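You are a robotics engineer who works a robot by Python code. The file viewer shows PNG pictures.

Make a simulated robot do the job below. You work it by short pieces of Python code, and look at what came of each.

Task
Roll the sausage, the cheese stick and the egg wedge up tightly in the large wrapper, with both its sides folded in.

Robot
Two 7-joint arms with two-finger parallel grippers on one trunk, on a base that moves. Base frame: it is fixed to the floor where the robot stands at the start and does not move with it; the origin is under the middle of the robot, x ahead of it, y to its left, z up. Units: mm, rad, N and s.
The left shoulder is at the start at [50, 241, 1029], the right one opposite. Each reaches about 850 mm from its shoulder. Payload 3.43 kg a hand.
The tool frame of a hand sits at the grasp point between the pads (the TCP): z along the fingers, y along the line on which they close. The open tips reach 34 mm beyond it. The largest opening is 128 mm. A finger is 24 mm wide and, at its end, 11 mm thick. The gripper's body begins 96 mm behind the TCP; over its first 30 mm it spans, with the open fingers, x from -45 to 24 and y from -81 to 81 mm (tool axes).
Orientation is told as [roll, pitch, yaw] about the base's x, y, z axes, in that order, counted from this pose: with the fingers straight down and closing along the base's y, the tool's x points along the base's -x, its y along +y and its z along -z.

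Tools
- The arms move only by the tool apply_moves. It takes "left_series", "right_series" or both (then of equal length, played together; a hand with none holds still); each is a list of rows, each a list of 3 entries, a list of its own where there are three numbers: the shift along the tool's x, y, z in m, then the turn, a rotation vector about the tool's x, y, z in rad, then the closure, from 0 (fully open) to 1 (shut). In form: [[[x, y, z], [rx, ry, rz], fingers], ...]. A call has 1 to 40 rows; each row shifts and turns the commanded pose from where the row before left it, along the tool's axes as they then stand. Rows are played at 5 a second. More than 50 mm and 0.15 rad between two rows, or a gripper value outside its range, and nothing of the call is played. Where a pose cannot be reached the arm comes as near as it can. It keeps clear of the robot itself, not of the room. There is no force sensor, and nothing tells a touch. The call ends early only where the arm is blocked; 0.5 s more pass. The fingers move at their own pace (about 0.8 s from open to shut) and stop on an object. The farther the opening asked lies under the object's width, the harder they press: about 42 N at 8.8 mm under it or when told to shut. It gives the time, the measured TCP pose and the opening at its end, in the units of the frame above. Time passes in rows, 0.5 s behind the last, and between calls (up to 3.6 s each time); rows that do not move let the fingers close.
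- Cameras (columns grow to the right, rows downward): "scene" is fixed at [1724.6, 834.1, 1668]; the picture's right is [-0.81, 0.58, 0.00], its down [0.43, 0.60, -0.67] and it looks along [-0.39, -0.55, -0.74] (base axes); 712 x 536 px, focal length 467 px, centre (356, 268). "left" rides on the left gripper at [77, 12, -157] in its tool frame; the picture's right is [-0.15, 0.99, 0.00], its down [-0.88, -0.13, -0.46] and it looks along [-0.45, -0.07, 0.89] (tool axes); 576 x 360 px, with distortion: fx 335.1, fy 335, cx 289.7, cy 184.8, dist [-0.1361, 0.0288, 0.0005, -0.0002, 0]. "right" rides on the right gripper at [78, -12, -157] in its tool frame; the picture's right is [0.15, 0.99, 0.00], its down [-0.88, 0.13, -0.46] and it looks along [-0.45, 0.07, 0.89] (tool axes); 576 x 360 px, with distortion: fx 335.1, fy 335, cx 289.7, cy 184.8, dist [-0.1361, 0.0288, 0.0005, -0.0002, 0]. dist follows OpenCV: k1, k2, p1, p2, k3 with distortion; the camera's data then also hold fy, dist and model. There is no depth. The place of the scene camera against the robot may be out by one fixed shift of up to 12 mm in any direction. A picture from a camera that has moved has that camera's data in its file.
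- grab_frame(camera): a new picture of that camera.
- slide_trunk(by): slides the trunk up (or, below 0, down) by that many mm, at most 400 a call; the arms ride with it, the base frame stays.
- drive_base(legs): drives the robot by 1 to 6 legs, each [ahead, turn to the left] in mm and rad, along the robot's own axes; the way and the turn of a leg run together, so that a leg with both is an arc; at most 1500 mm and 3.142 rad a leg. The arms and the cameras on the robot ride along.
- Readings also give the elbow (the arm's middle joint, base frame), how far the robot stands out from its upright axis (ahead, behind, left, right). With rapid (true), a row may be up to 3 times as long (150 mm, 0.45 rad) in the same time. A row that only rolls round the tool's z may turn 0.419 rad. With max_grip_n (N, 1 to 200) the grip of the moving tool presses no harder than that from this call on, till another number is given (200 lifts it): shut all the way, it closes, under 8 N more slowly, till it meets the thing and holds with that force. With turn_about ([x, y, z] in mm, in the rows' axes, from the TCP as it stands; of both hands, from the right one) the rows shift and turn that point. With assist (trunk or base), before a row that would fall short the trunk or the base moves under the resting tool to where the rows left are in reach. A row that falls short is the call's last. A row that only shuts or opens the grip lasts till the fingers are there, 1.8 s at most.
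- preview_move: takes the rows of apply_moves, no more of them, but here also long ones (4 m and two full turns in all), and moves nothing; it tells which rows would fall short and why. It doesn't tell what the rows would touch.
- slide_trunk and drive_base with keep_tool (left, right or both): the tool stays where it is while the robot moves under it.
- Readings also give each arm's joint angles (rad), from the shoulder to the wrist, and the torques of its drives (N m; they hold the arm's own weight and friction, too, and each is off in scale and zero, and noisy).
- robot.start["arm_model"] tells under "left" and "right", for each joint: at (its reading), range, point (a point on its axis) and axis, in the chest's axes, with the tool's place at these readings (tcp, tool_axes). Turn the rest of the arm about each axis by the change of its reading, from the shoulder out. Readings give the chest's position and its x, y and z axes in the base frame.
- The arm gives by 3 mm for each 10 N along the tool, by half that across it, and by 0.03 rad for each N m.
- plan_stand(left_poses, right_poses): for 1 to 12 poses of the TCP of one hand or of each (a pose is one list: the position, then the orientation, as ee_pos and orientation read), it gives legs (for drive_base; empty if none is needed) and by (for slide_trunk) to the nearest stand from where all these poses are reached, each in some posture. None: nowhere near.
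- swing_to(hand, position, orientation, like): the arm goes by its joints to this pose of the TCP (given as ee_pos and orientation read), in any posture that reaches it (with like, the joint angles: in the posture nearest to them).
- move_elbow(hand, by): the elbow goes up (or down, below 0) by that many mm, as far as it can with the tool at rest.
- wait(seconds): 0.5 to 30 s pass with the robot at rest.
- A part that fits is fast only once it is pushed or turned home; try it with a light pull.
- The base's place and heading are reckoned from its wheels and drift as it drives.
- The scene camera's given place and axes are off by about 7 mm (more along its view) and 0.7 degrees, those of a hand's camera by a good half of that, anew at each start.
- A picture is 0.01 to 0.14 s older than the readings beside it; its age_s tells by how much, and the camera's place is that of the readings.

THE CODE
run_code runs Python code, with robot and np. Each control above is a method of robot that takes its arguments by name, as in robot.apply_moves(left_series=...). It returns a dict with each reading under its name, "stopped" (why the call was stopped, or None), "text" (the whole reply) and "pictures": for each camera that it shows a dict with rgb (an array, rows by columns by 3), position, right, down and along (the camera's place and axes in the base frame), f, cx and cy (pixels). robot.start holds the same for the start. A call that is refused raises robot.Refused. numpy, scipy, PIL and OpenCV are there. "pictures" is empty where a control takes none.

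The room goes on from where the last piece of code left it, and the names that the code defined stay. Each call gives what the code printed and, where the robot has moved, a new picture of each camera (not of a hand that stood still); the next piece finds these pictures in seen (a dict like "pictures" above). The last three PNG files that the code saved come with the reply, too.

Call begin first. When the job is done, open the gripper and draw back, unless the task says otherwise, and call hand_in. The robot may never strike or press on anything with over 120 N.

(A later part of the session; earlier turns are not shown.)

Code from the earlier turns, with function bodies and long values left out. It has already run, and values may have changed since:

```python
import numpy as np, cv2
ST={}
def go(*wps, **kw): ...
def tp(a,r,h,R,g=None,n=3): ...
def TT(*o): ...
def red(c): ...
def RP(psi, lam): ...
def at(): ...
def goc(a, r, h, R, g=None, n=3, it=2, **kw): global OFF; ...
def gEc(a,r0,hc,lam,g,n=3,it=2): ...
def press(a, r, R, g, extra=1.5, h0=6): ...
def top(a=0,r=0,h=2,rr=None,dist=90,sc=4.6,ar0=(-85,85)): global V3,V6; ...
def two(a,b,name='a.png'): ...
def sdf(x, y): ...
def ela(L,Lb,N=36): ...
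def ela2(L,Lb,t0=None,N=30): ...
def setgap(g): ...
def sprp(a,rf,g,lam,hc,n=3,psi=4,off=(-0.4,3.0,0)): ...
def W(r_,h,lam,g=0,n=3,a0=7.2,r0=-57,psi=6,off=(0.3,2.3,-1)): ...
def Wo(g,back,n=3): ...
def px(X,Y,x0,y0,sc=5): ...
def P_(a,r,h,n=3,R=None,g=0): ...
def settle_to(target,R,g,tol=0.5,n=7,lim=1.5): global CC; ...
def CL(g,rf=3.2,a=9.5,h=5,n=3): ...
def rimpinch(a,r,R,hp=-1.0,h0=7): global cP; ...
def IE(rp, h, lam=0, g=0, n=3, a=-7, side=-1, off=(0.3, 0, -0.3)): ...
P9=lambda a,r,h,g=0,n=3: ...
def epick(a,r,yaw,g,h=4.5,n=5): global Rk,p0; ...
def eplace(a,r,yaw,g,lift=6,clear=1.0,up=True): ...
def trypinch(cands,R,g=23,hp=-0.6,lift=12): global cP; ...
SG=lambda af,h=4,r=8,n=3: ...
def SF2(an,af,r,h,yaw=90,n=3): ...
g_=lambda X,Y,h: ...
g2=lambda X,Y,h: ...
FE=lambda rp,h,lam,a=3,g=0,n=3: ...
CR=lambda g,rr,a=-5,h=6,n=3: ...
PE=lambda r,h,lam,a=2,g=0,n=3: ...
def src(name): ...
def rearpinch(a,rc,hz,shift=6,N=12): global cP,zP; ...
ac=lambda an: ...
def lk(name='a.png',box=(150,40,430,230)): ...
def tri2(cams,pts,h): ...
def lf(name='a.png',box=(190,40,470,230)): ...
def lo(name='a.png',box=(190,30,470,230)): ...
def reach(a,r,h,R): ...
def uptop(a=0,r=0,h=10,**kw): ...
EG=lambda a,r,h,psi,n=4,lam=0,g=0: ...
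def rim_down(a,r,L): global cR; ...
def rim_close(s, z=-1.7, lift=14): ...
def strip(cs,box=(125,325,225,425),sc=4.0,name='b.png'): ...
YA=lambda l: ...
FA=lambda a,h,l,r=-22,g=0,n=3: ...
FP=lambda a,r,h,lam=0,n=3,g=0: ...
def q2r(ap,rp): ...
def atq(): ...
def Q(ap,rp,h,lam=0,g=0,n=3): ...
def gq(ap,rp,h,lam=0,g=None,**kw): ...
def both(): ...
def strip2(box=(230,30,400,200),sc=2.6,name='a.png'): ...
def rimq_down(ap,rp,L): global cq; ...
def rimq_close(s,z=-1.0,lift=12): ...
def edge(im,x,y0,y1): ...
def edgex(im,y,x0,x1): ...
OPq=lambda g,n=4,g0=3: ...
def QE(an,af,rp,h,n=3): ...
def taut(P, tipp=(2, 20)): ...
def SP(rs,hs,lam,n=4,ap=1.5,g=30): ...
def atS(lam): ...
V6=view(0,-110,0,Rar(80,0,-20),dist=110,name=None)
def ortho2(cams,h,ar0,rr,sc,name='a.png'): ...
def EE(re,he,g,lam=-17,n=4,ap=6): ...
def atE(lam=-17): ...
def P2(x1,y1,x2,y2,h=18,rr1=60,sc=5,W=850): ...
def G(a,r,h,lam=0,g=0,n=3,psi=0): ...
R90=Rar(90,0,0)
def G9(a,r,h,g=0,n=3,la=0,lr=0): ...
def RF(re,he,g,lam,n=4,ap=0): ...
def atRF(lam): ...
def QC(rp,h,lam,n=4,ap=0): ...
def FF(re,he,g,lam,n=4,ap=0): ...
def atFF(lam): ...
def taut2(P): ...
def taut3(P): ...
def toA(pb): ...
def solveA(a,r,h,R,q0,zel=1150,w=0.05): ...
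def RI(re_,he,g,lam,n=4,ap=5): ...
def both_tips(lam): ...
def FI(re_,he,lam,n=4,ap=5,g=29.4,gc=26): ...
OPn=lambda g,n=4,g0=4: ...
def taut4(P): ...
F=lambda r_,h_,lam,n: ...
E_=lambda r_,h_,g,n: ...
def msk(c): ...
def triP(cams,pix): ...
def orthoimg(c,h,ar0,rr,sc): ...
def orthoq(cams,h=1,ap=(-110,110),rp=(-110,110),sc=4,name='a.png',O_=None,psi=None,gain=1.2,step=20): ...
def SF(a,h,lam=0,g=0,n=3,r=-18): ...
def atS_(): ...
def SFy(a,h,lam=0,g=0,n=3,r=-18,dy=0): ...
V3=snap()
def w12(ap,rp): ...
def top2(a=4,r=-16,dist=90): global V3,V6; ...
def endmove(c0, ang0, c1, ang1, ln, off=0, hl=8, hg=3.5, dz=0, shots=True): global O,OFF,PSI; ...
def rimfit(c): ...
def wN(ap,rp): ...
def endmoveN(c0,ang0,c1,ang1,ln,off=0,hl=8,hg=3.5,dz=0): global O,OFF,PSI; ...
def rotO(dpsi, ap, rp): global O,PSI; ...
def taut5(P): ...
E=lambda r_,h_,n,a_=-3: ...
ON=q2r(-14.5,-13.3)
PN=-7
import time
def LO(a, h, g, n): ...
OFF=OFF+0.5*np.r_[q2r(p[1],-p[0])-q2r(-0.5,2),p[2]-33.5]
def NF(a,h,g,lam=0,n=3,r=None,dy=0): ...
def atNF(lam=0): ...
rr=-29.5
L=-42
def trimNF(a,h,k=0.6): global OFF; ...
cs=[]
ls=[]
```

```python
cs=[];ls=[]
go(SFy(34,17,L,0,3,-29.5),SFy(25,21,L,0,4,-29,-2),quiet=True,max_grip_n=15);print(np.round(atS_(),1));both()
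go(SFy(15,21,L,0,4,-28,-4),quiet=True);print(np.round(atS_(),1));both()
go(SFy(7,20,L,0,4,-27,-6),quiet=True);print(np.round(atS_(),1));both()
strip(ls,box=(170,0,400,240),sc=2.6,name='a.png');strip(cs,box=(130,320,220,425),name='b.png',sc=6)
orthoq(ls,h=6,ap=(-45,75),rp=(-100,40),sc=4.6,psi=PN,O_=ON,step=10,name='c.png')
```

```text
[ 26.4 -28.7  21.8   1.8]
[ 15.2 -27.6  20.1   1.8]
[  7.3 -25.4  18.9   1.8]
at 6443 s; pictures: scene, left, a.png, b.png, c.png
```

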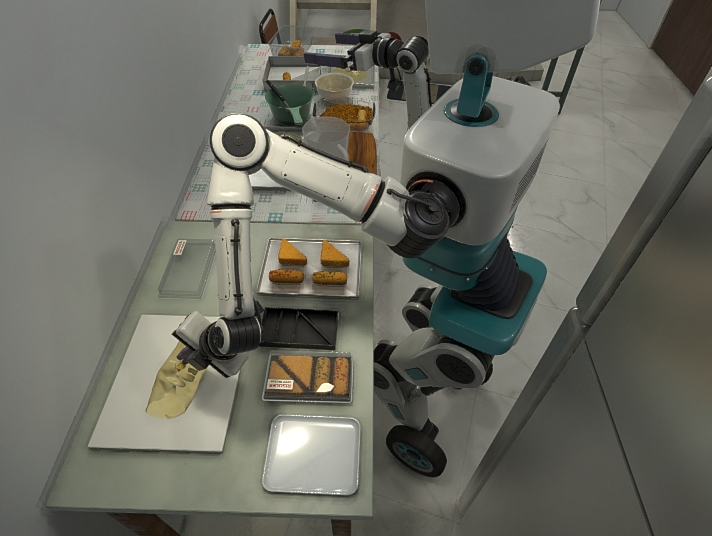

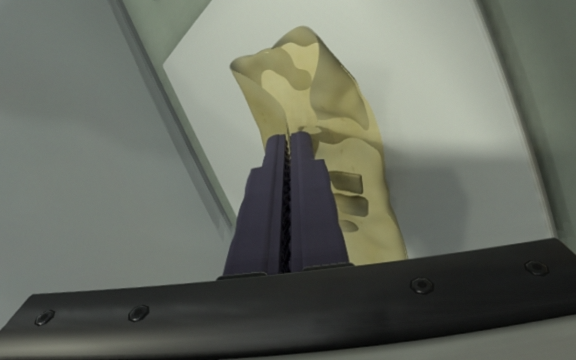

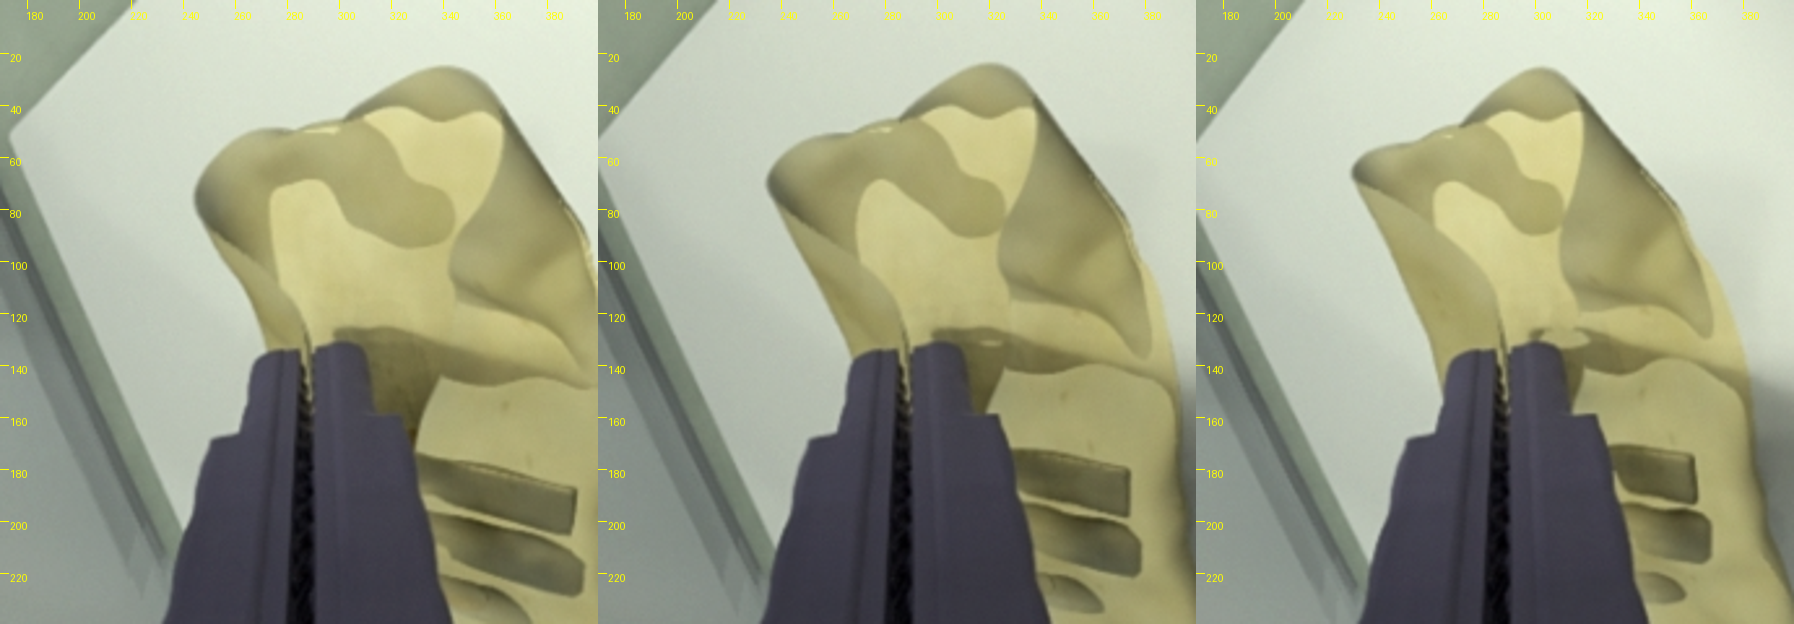

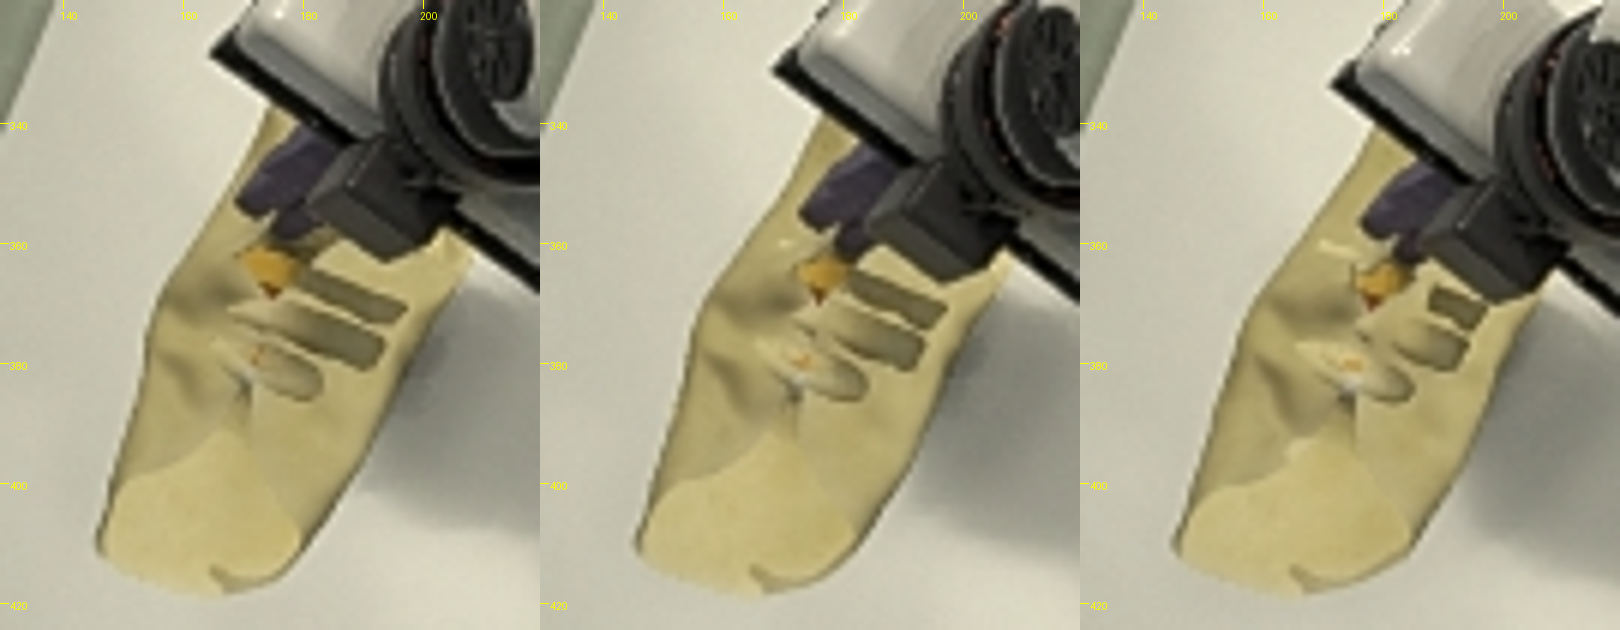

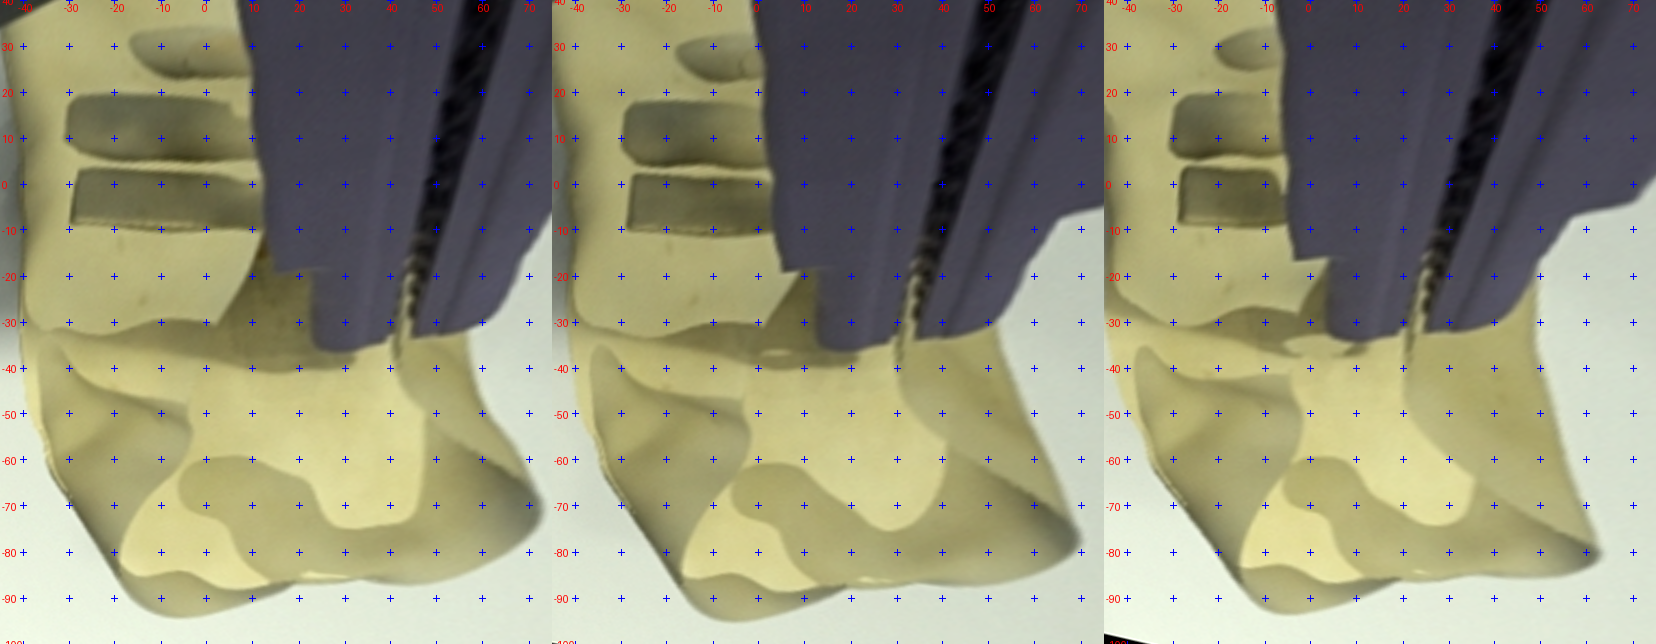

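```python
cs=[];ls=[]
go(SFy(13,28,-38,0,3,-27,-6),SFy(17,35,-32,0,3,-27,-6),quiet=True);print(np.round(atS_(),1));both()
strip(ls,box=(170,0,420,270),sc=3.3,name='a.png');strip(cs,box=(130,320,220,425),name='b.png',sc=9)
orthoq(cs,h=10,ap=(-75,75),rp=(-60,105),sc=5.5,psi=PN,O_=ON,step=10,name='c.png')
```

```text
[ 16.9 -23.9  35.8   1.8]
at 6445 s; pictures: scene, left, a.png, b.png, c.png
```

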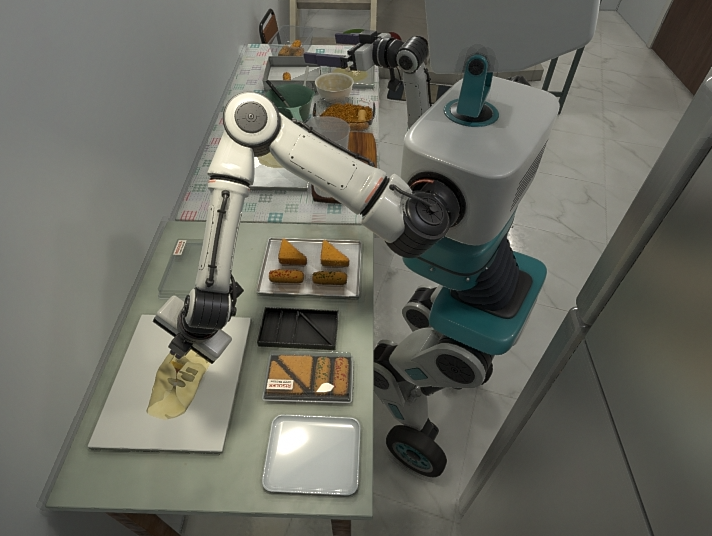

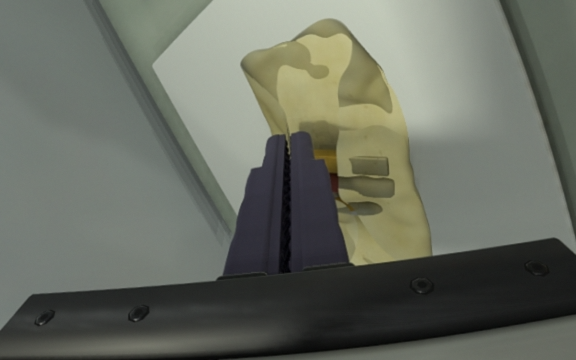

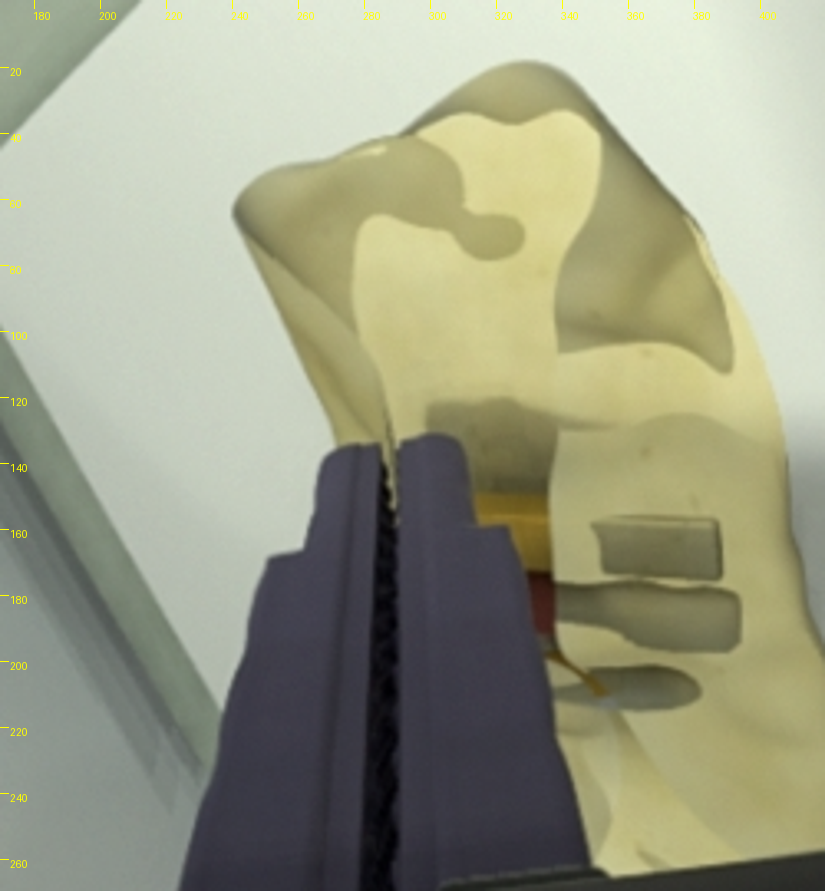

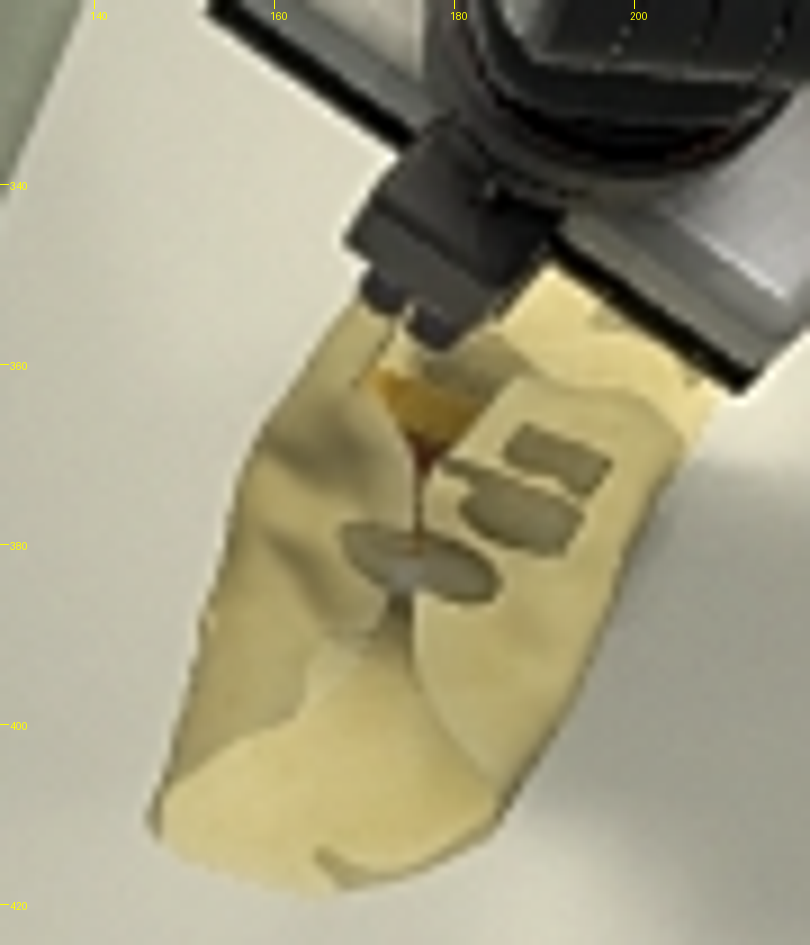

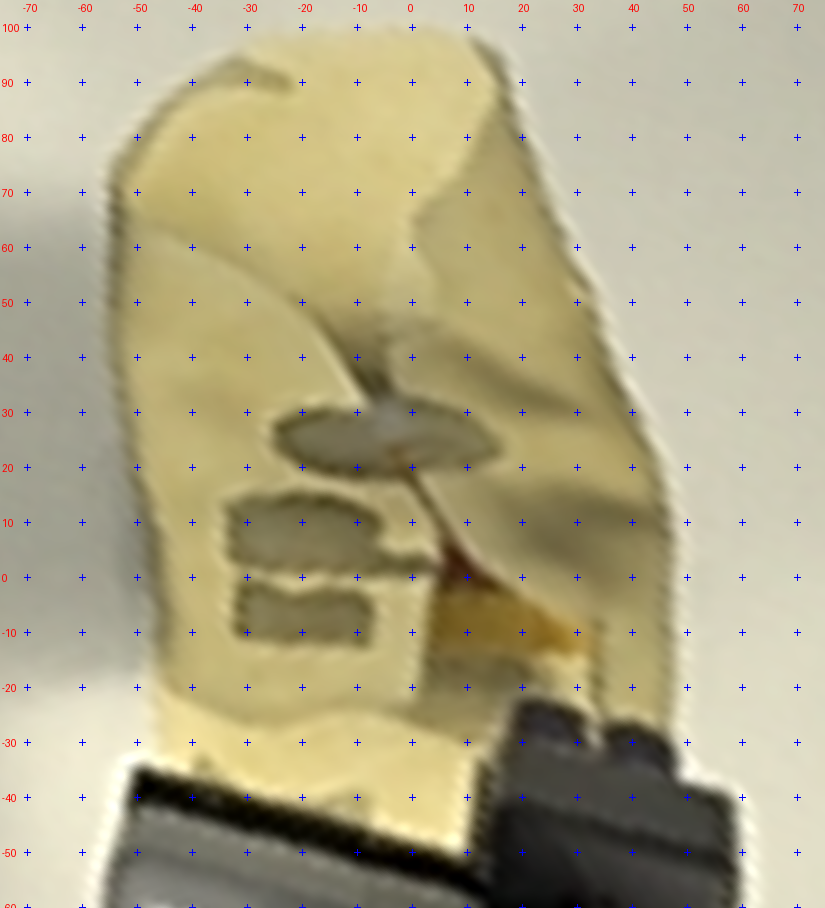

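```python
cs=[];ls=[]
p=atS_();OFF=OFF+0.6*np.r_[q2r(p[1],-p[0])-q2r(-27,-17),p[2]-35]
L=-40;l=np.radians(L)
go(SFy(12,26,-38,0,3,-28,-9),SFy(8,17,L,0,3,-29,-12),quiet=True);print(np.round(atS_(),1));both()
go(SFy(6.5,12.5,L,0,3,-29.5,-12),quiet=True);print(np.round(atS_(),1));both()
strip(ls,box=(170,0,420,270),sc=3.3,name='a.png')
orthoq(cs,h=10,ap=(-75,75),rp=(-60,105),sc=5.5,psi=PN,O_=ON,step=10,name='b.png')
orthoq(ls,h=6,ap=(-45,75),rp=(-100,40),sc=5.5,psi=PN,O_=ON,step=10,name='c.png')
```

```text
[  8.  -31.2  17.4   1.8]
[  7.2 -31.2  11.6   1.8]
at 6448 s; pictures: scene, left, a.png, b.png, c.png
```

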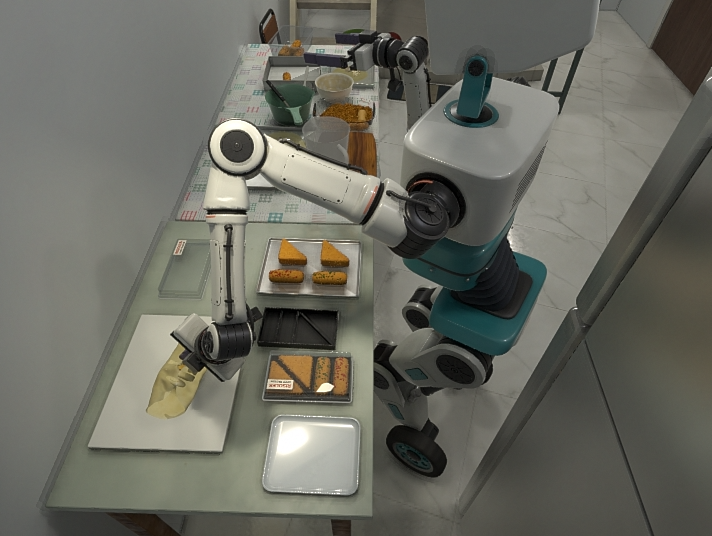

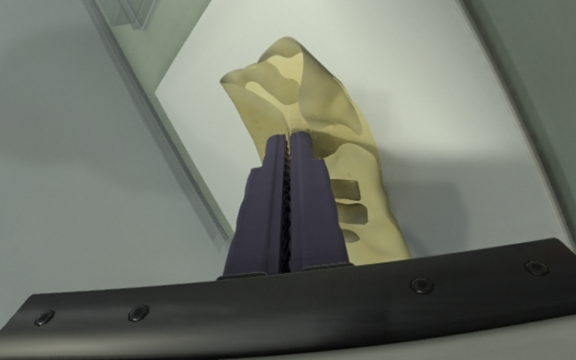

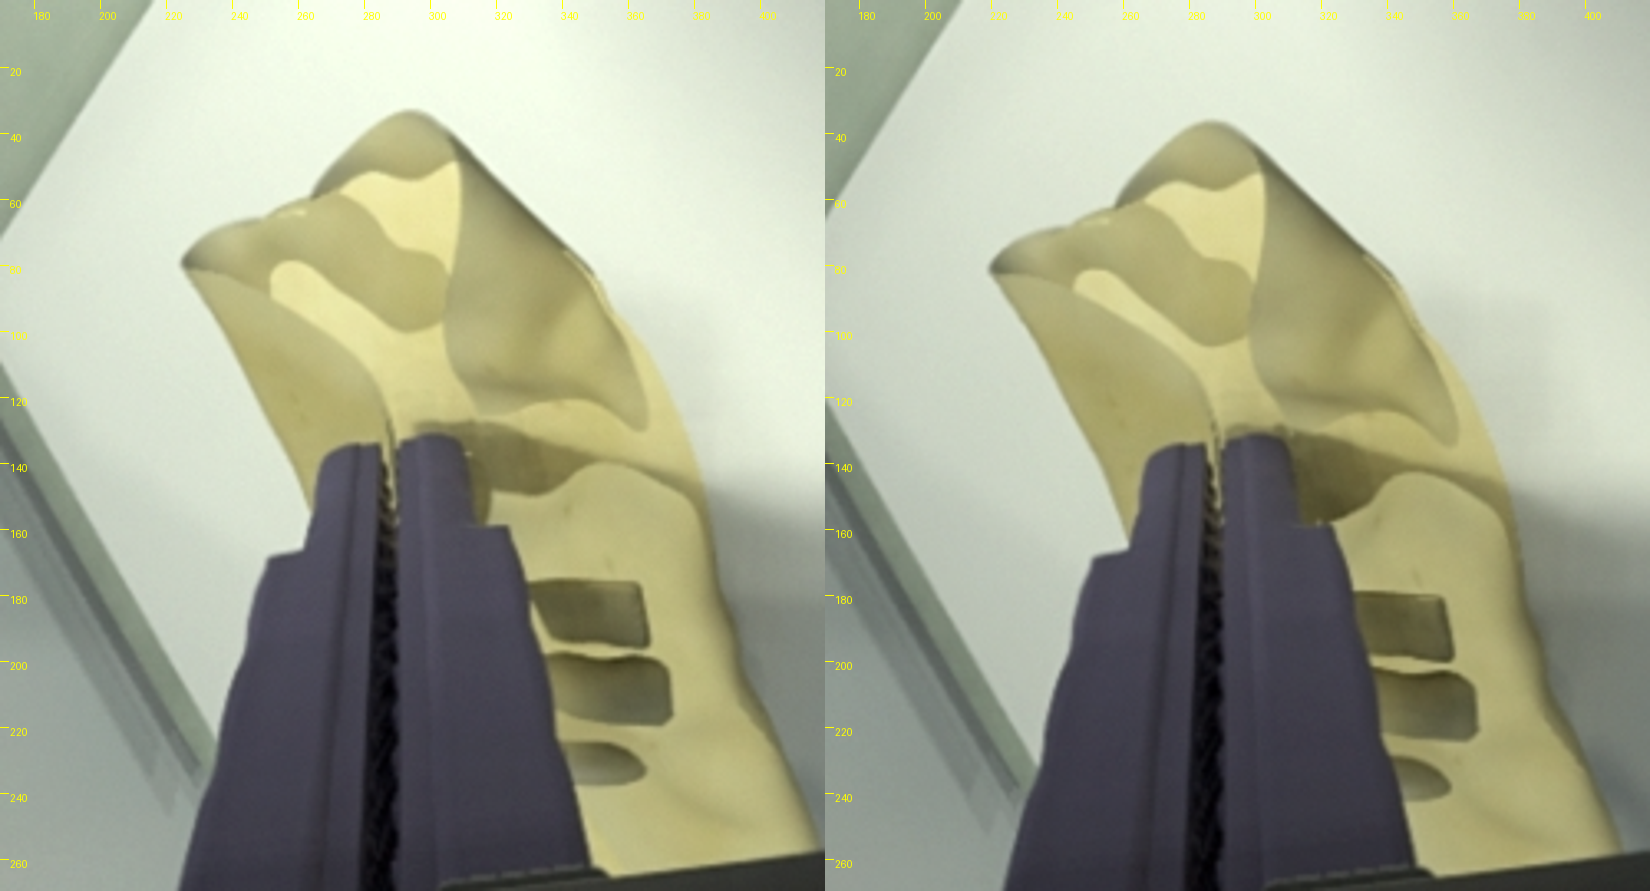

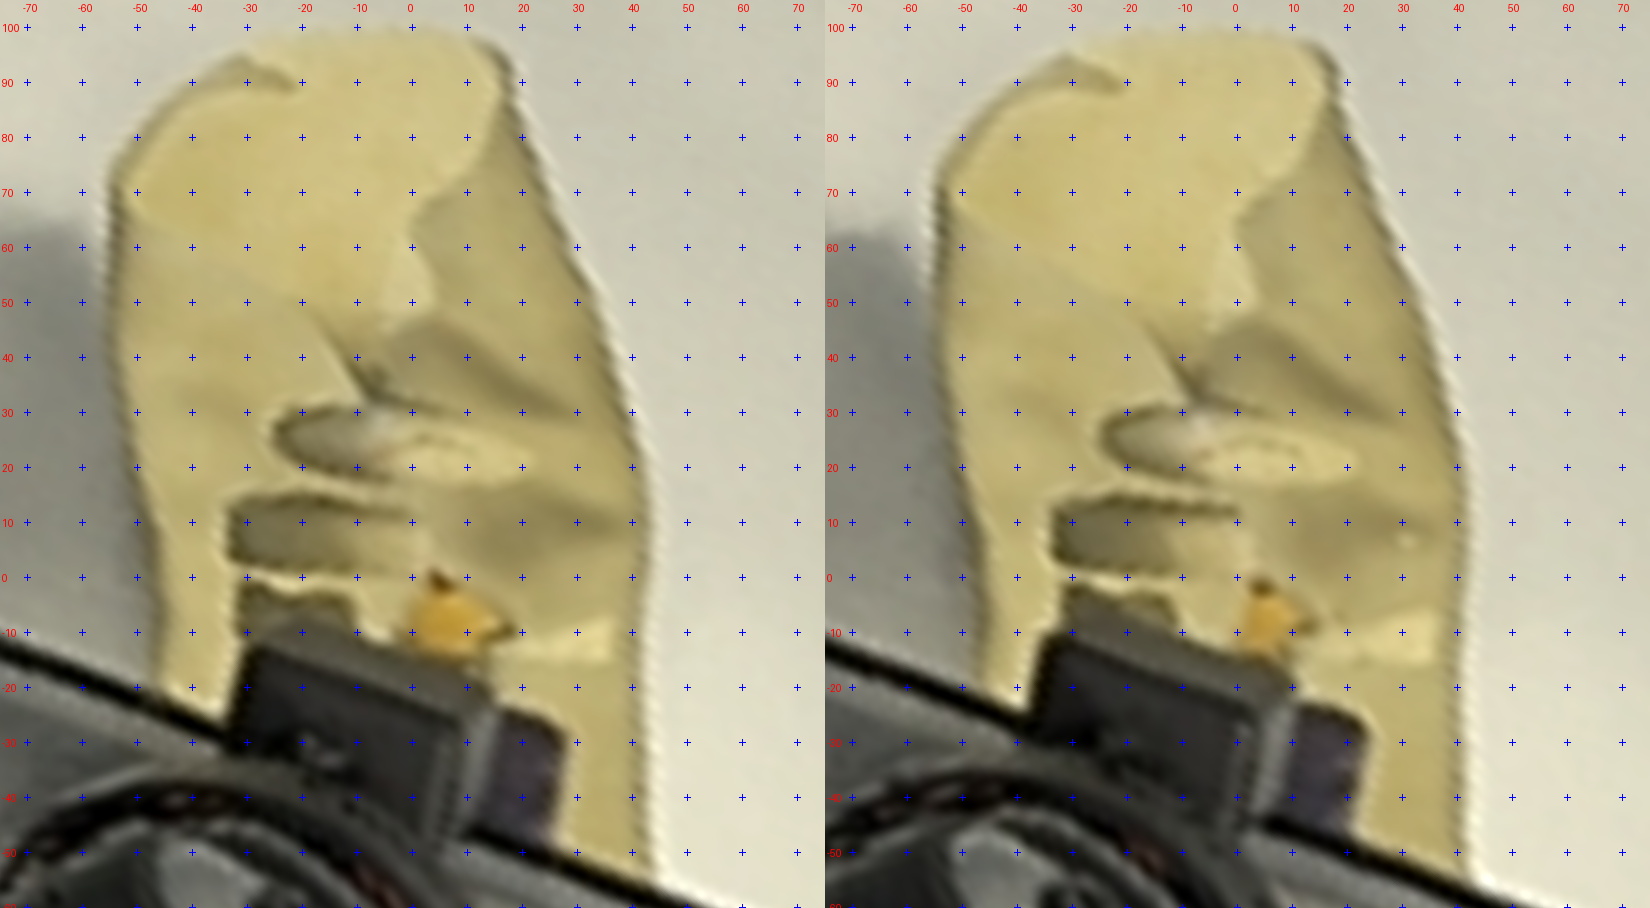

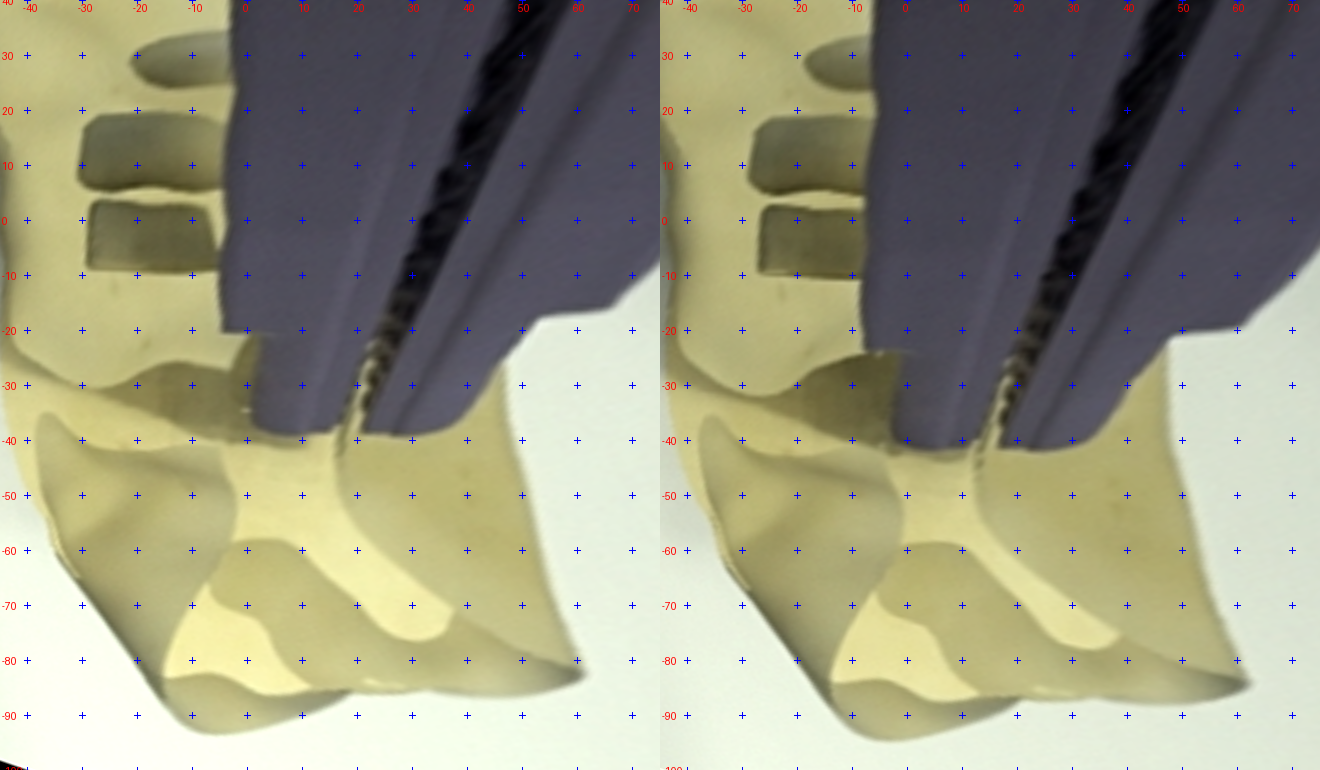

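```python
cs=[];ls=[];rr=-29.5
go(NF(6,12.5,8,L,3,None,-12),NF(6,12.5,8,L,2,None,-12),quiet=True,max_grip_n=200);print(atNF(L));both()
go(NF(2,16,8,L,3,None,-12),NF(-4,24,8,L,3,None,-12),quiet=True);both()
go(NF(-10,50,8,-30,4,None,-8),quiet=True);both()
strip(ls,box=(170,0,420,270),sc=2.4,name='b.png')
top2(-8,-15);orthoq([V3,V6],h=10,ap=(-85,85),rp=(-105,105),sc=4.6,psi=PN,O_=ON)
```

```text
[  5.1 -30.4  11.6   7.7]
at 6457 s; pictures: scene, left, b.png, a.png
```

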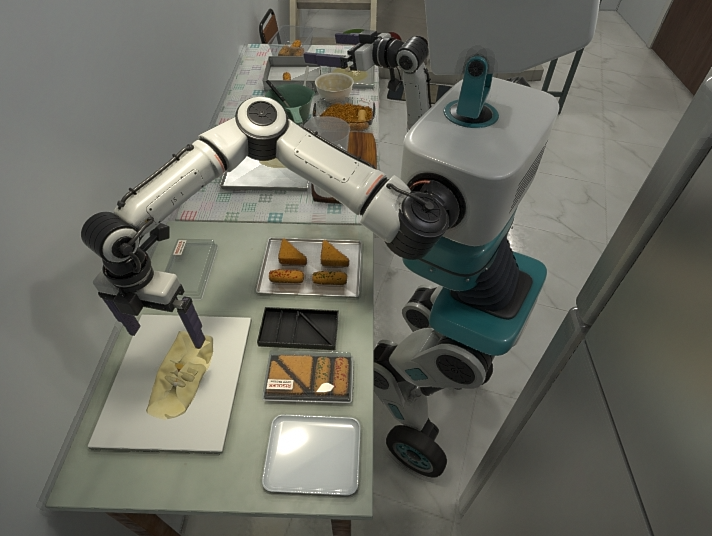

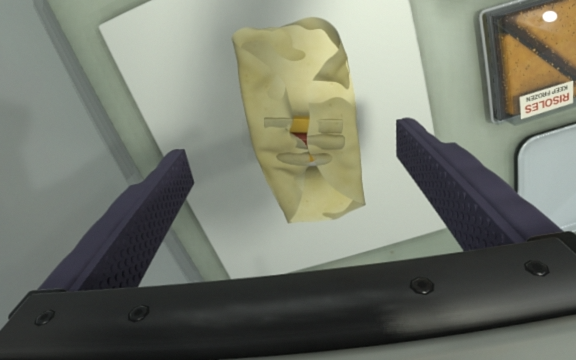

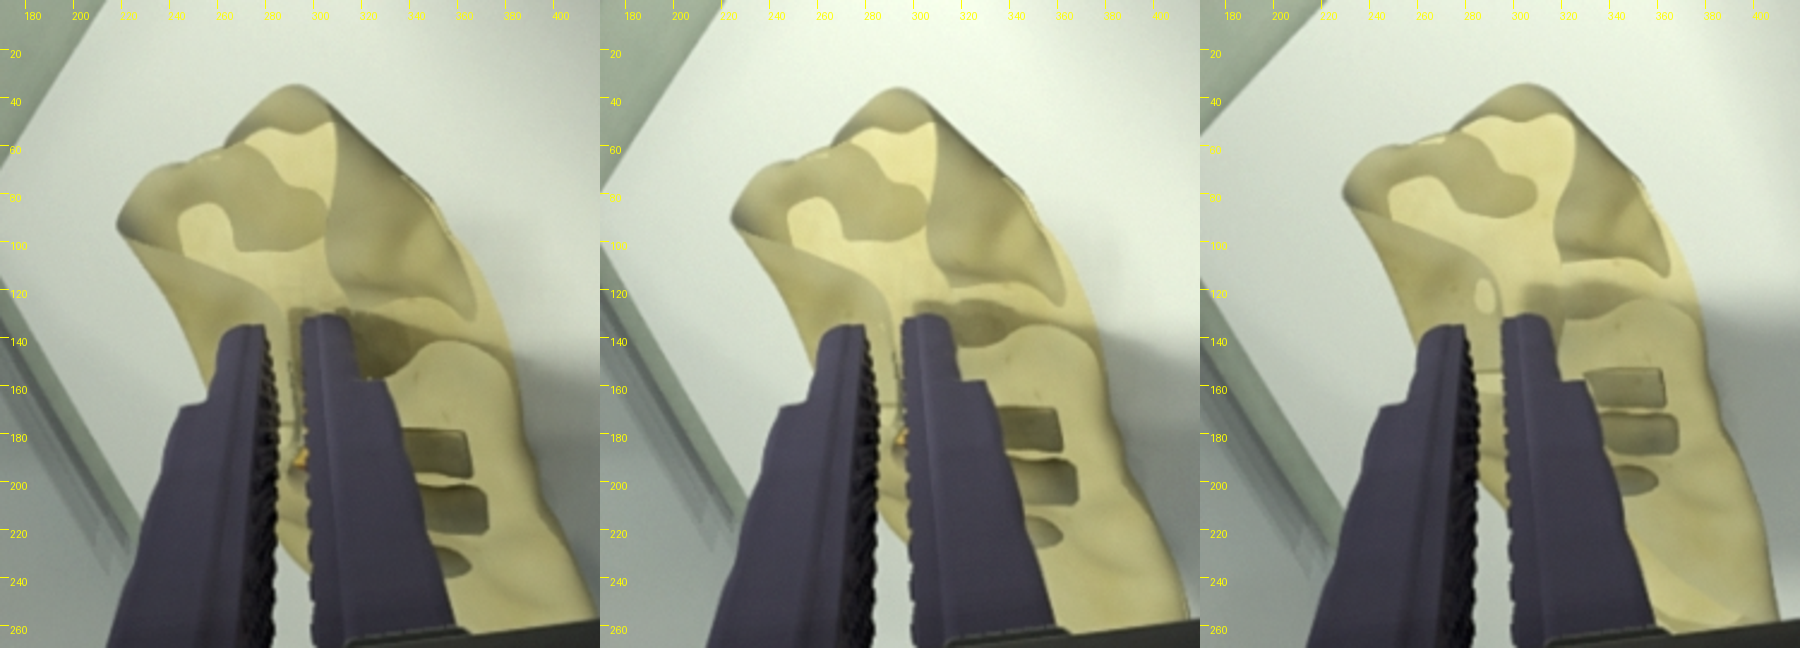

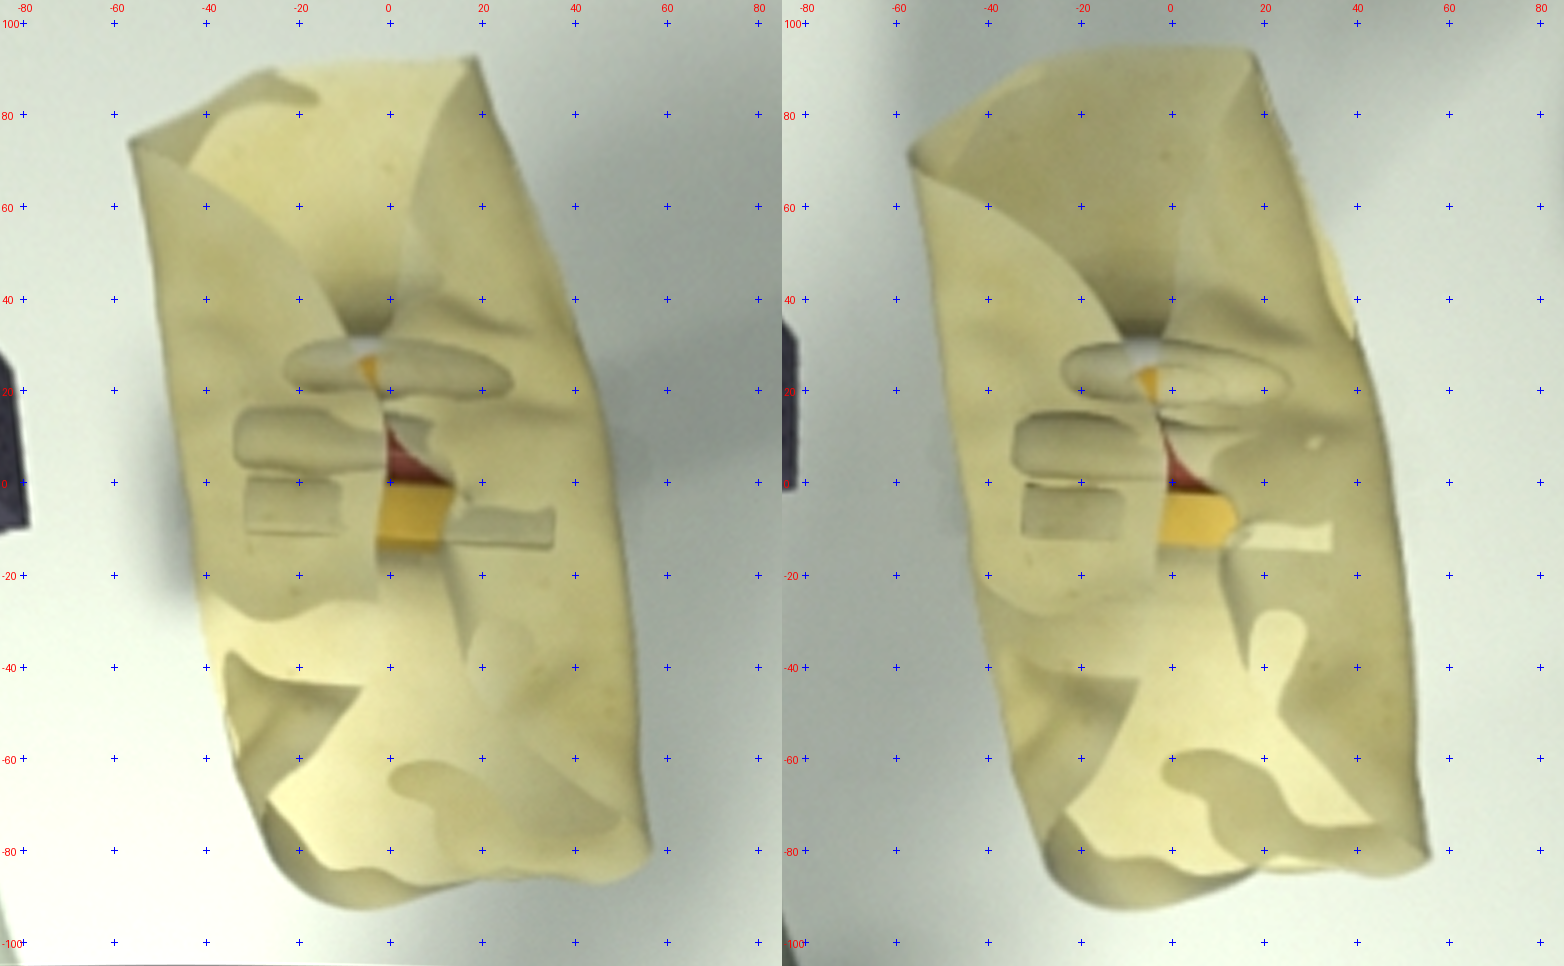

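```python
O=wN(0,22);PSI=PN+9
HQ=[(0,0.6),(7,2.5),(11,7),(10,12),(4,15.5),(-14,19.5),(-36,15.5),(-37,0.6)]
arc=[(58,20),(50,35),(38,48),(23,56),(7,57),(-8,53),(-19,45),(-26,36),(-30,28),(-32,23)]
print([round(float(taut5(p)),1) for p in arc])
x=q2r(2,73)
go(tp(x[0],x[1],85,R90,24,4),quiet=True,max_grip_n=200,astep=0.14)
go(tp(x[0],x[1],55,RP(PSI,-3),24,6),quiet=True,astep=0.14)
rimq_down(2,73,-3)
cs=[];ls=[];both();print(ST['left_elbow'])
strip(ls,box=(200,60,400,230),sc=4,name='a.png')
orthoq([ls[0],cs[0]],h=1.3,ap=(-60,60),rp=(-50,100),sc=5,psi=PSI,O_=O,step=10,name='b.png')
```

```text
[61.2, 61.2, 62.4, 63.7, 63.4, 63.2, 62.3, 61.6, 61.5, 62.1]
gap set 23.6
at [-8.  76.5 16.9] off [6.7 9.6 2. ] gap 23.6
 q [ 2.5 71.8 16.9]
at [-7.7 77.3  6.2] off [8.2 8.8 0.5] gap 23.6
 q [ 2.8 72.6  6.2]
[1547.2, 238.4, 1183.1]
at 6466 s; pictures: scene, left, a.png, b.png
```

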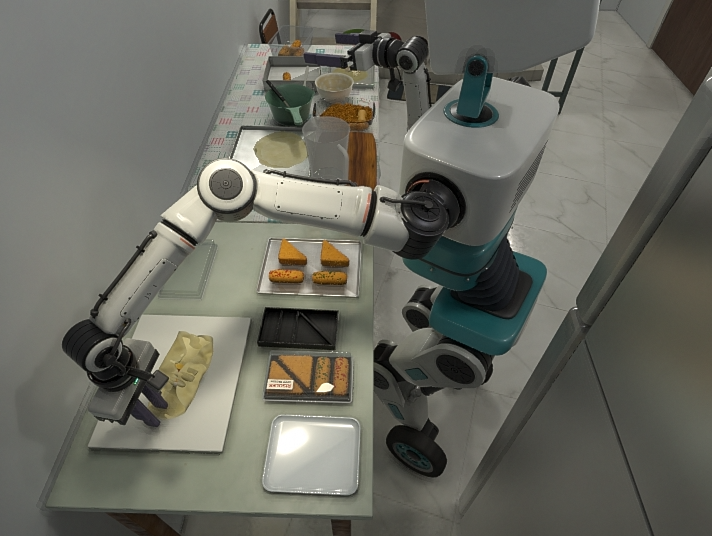

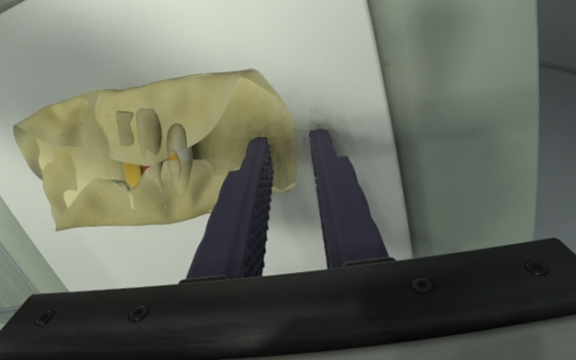

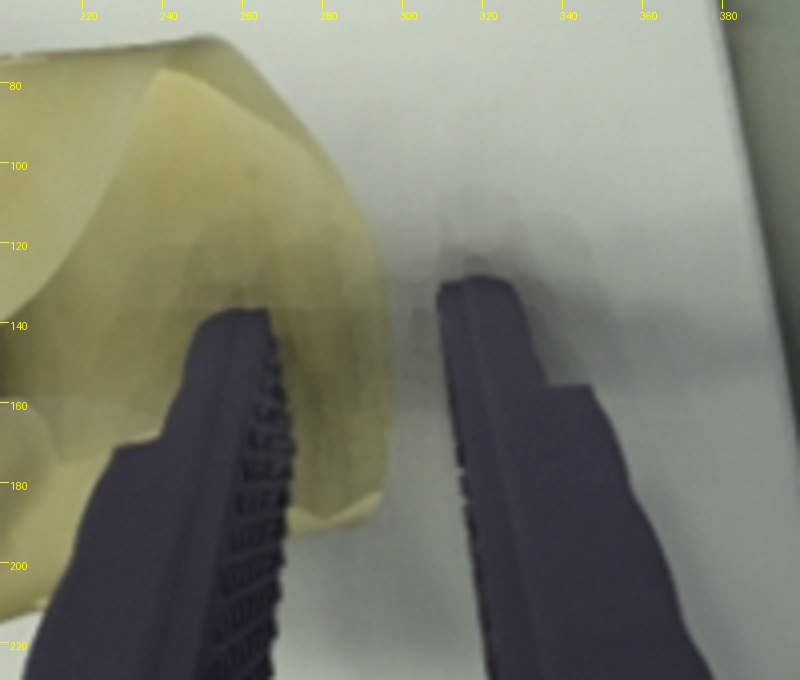

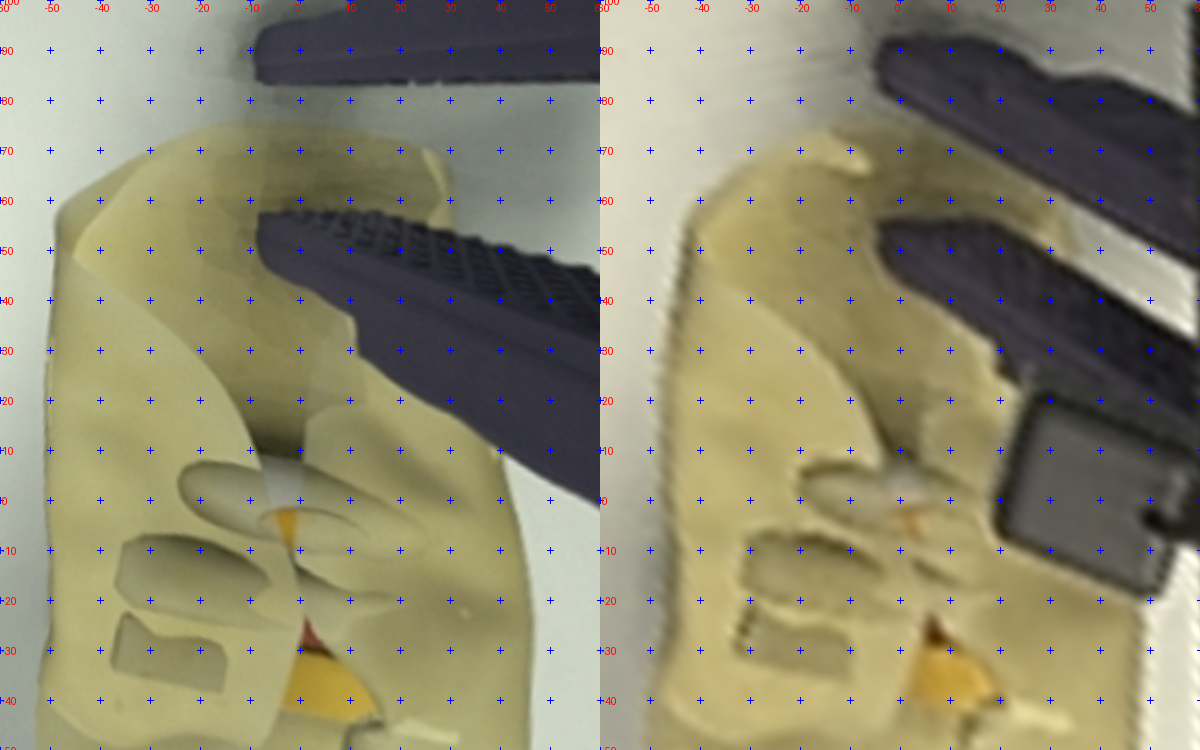

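```python
gq(-4,75.3,7,-3,23,n=3,it=2);cq=(-4,75.3)
cs=[];ls=[]
rimq_close(-1,z=-2);both()
if ST['left_finger_gap']>1.1:
    go(Q(-4,59.5,20,2),Q(-4,51.5,35,6),Q(-3.5,39,48,10),Q(-3,23,56,14),quiet=True,max_grip_n=15);p=atq();print(p,ST['left_finger_gap']);both()
    OFF=OFF+0.6*np.r_[q2r(p[0],p[1])-q2r(-3,23),p[2]-56]
    go(Q(-2.5,7,57.5,18),Q(-2,-8,53.5,22),quiet=True);print(atq(),ST['left_finger_gap']);both()
strip(ls,box=(170,40,390,250),sc=2.7,name='a.png');strip(cs,box=(115,320,225,425),name='b.png',sc=5.2);print(ST['left_elbow'])
```

```text
at [-14.8  80.1   8. ] off [7.9 8.3 2.3] gap 23.6
 q [-4.2 75.7  8. ]
down [-4.7 76.7 -0. ]
shut [-4.1 67.6  0.1] 2.1
up [-5.  64.9 12.2] 1.7
[-4.6 24.8 55.3] 1.7
[-1.6 -7.7 54.4] 1.7
[1386.7, 130.5, 1185.8]
at 6480 s; pictures: scene, left, a.png, b.png
```

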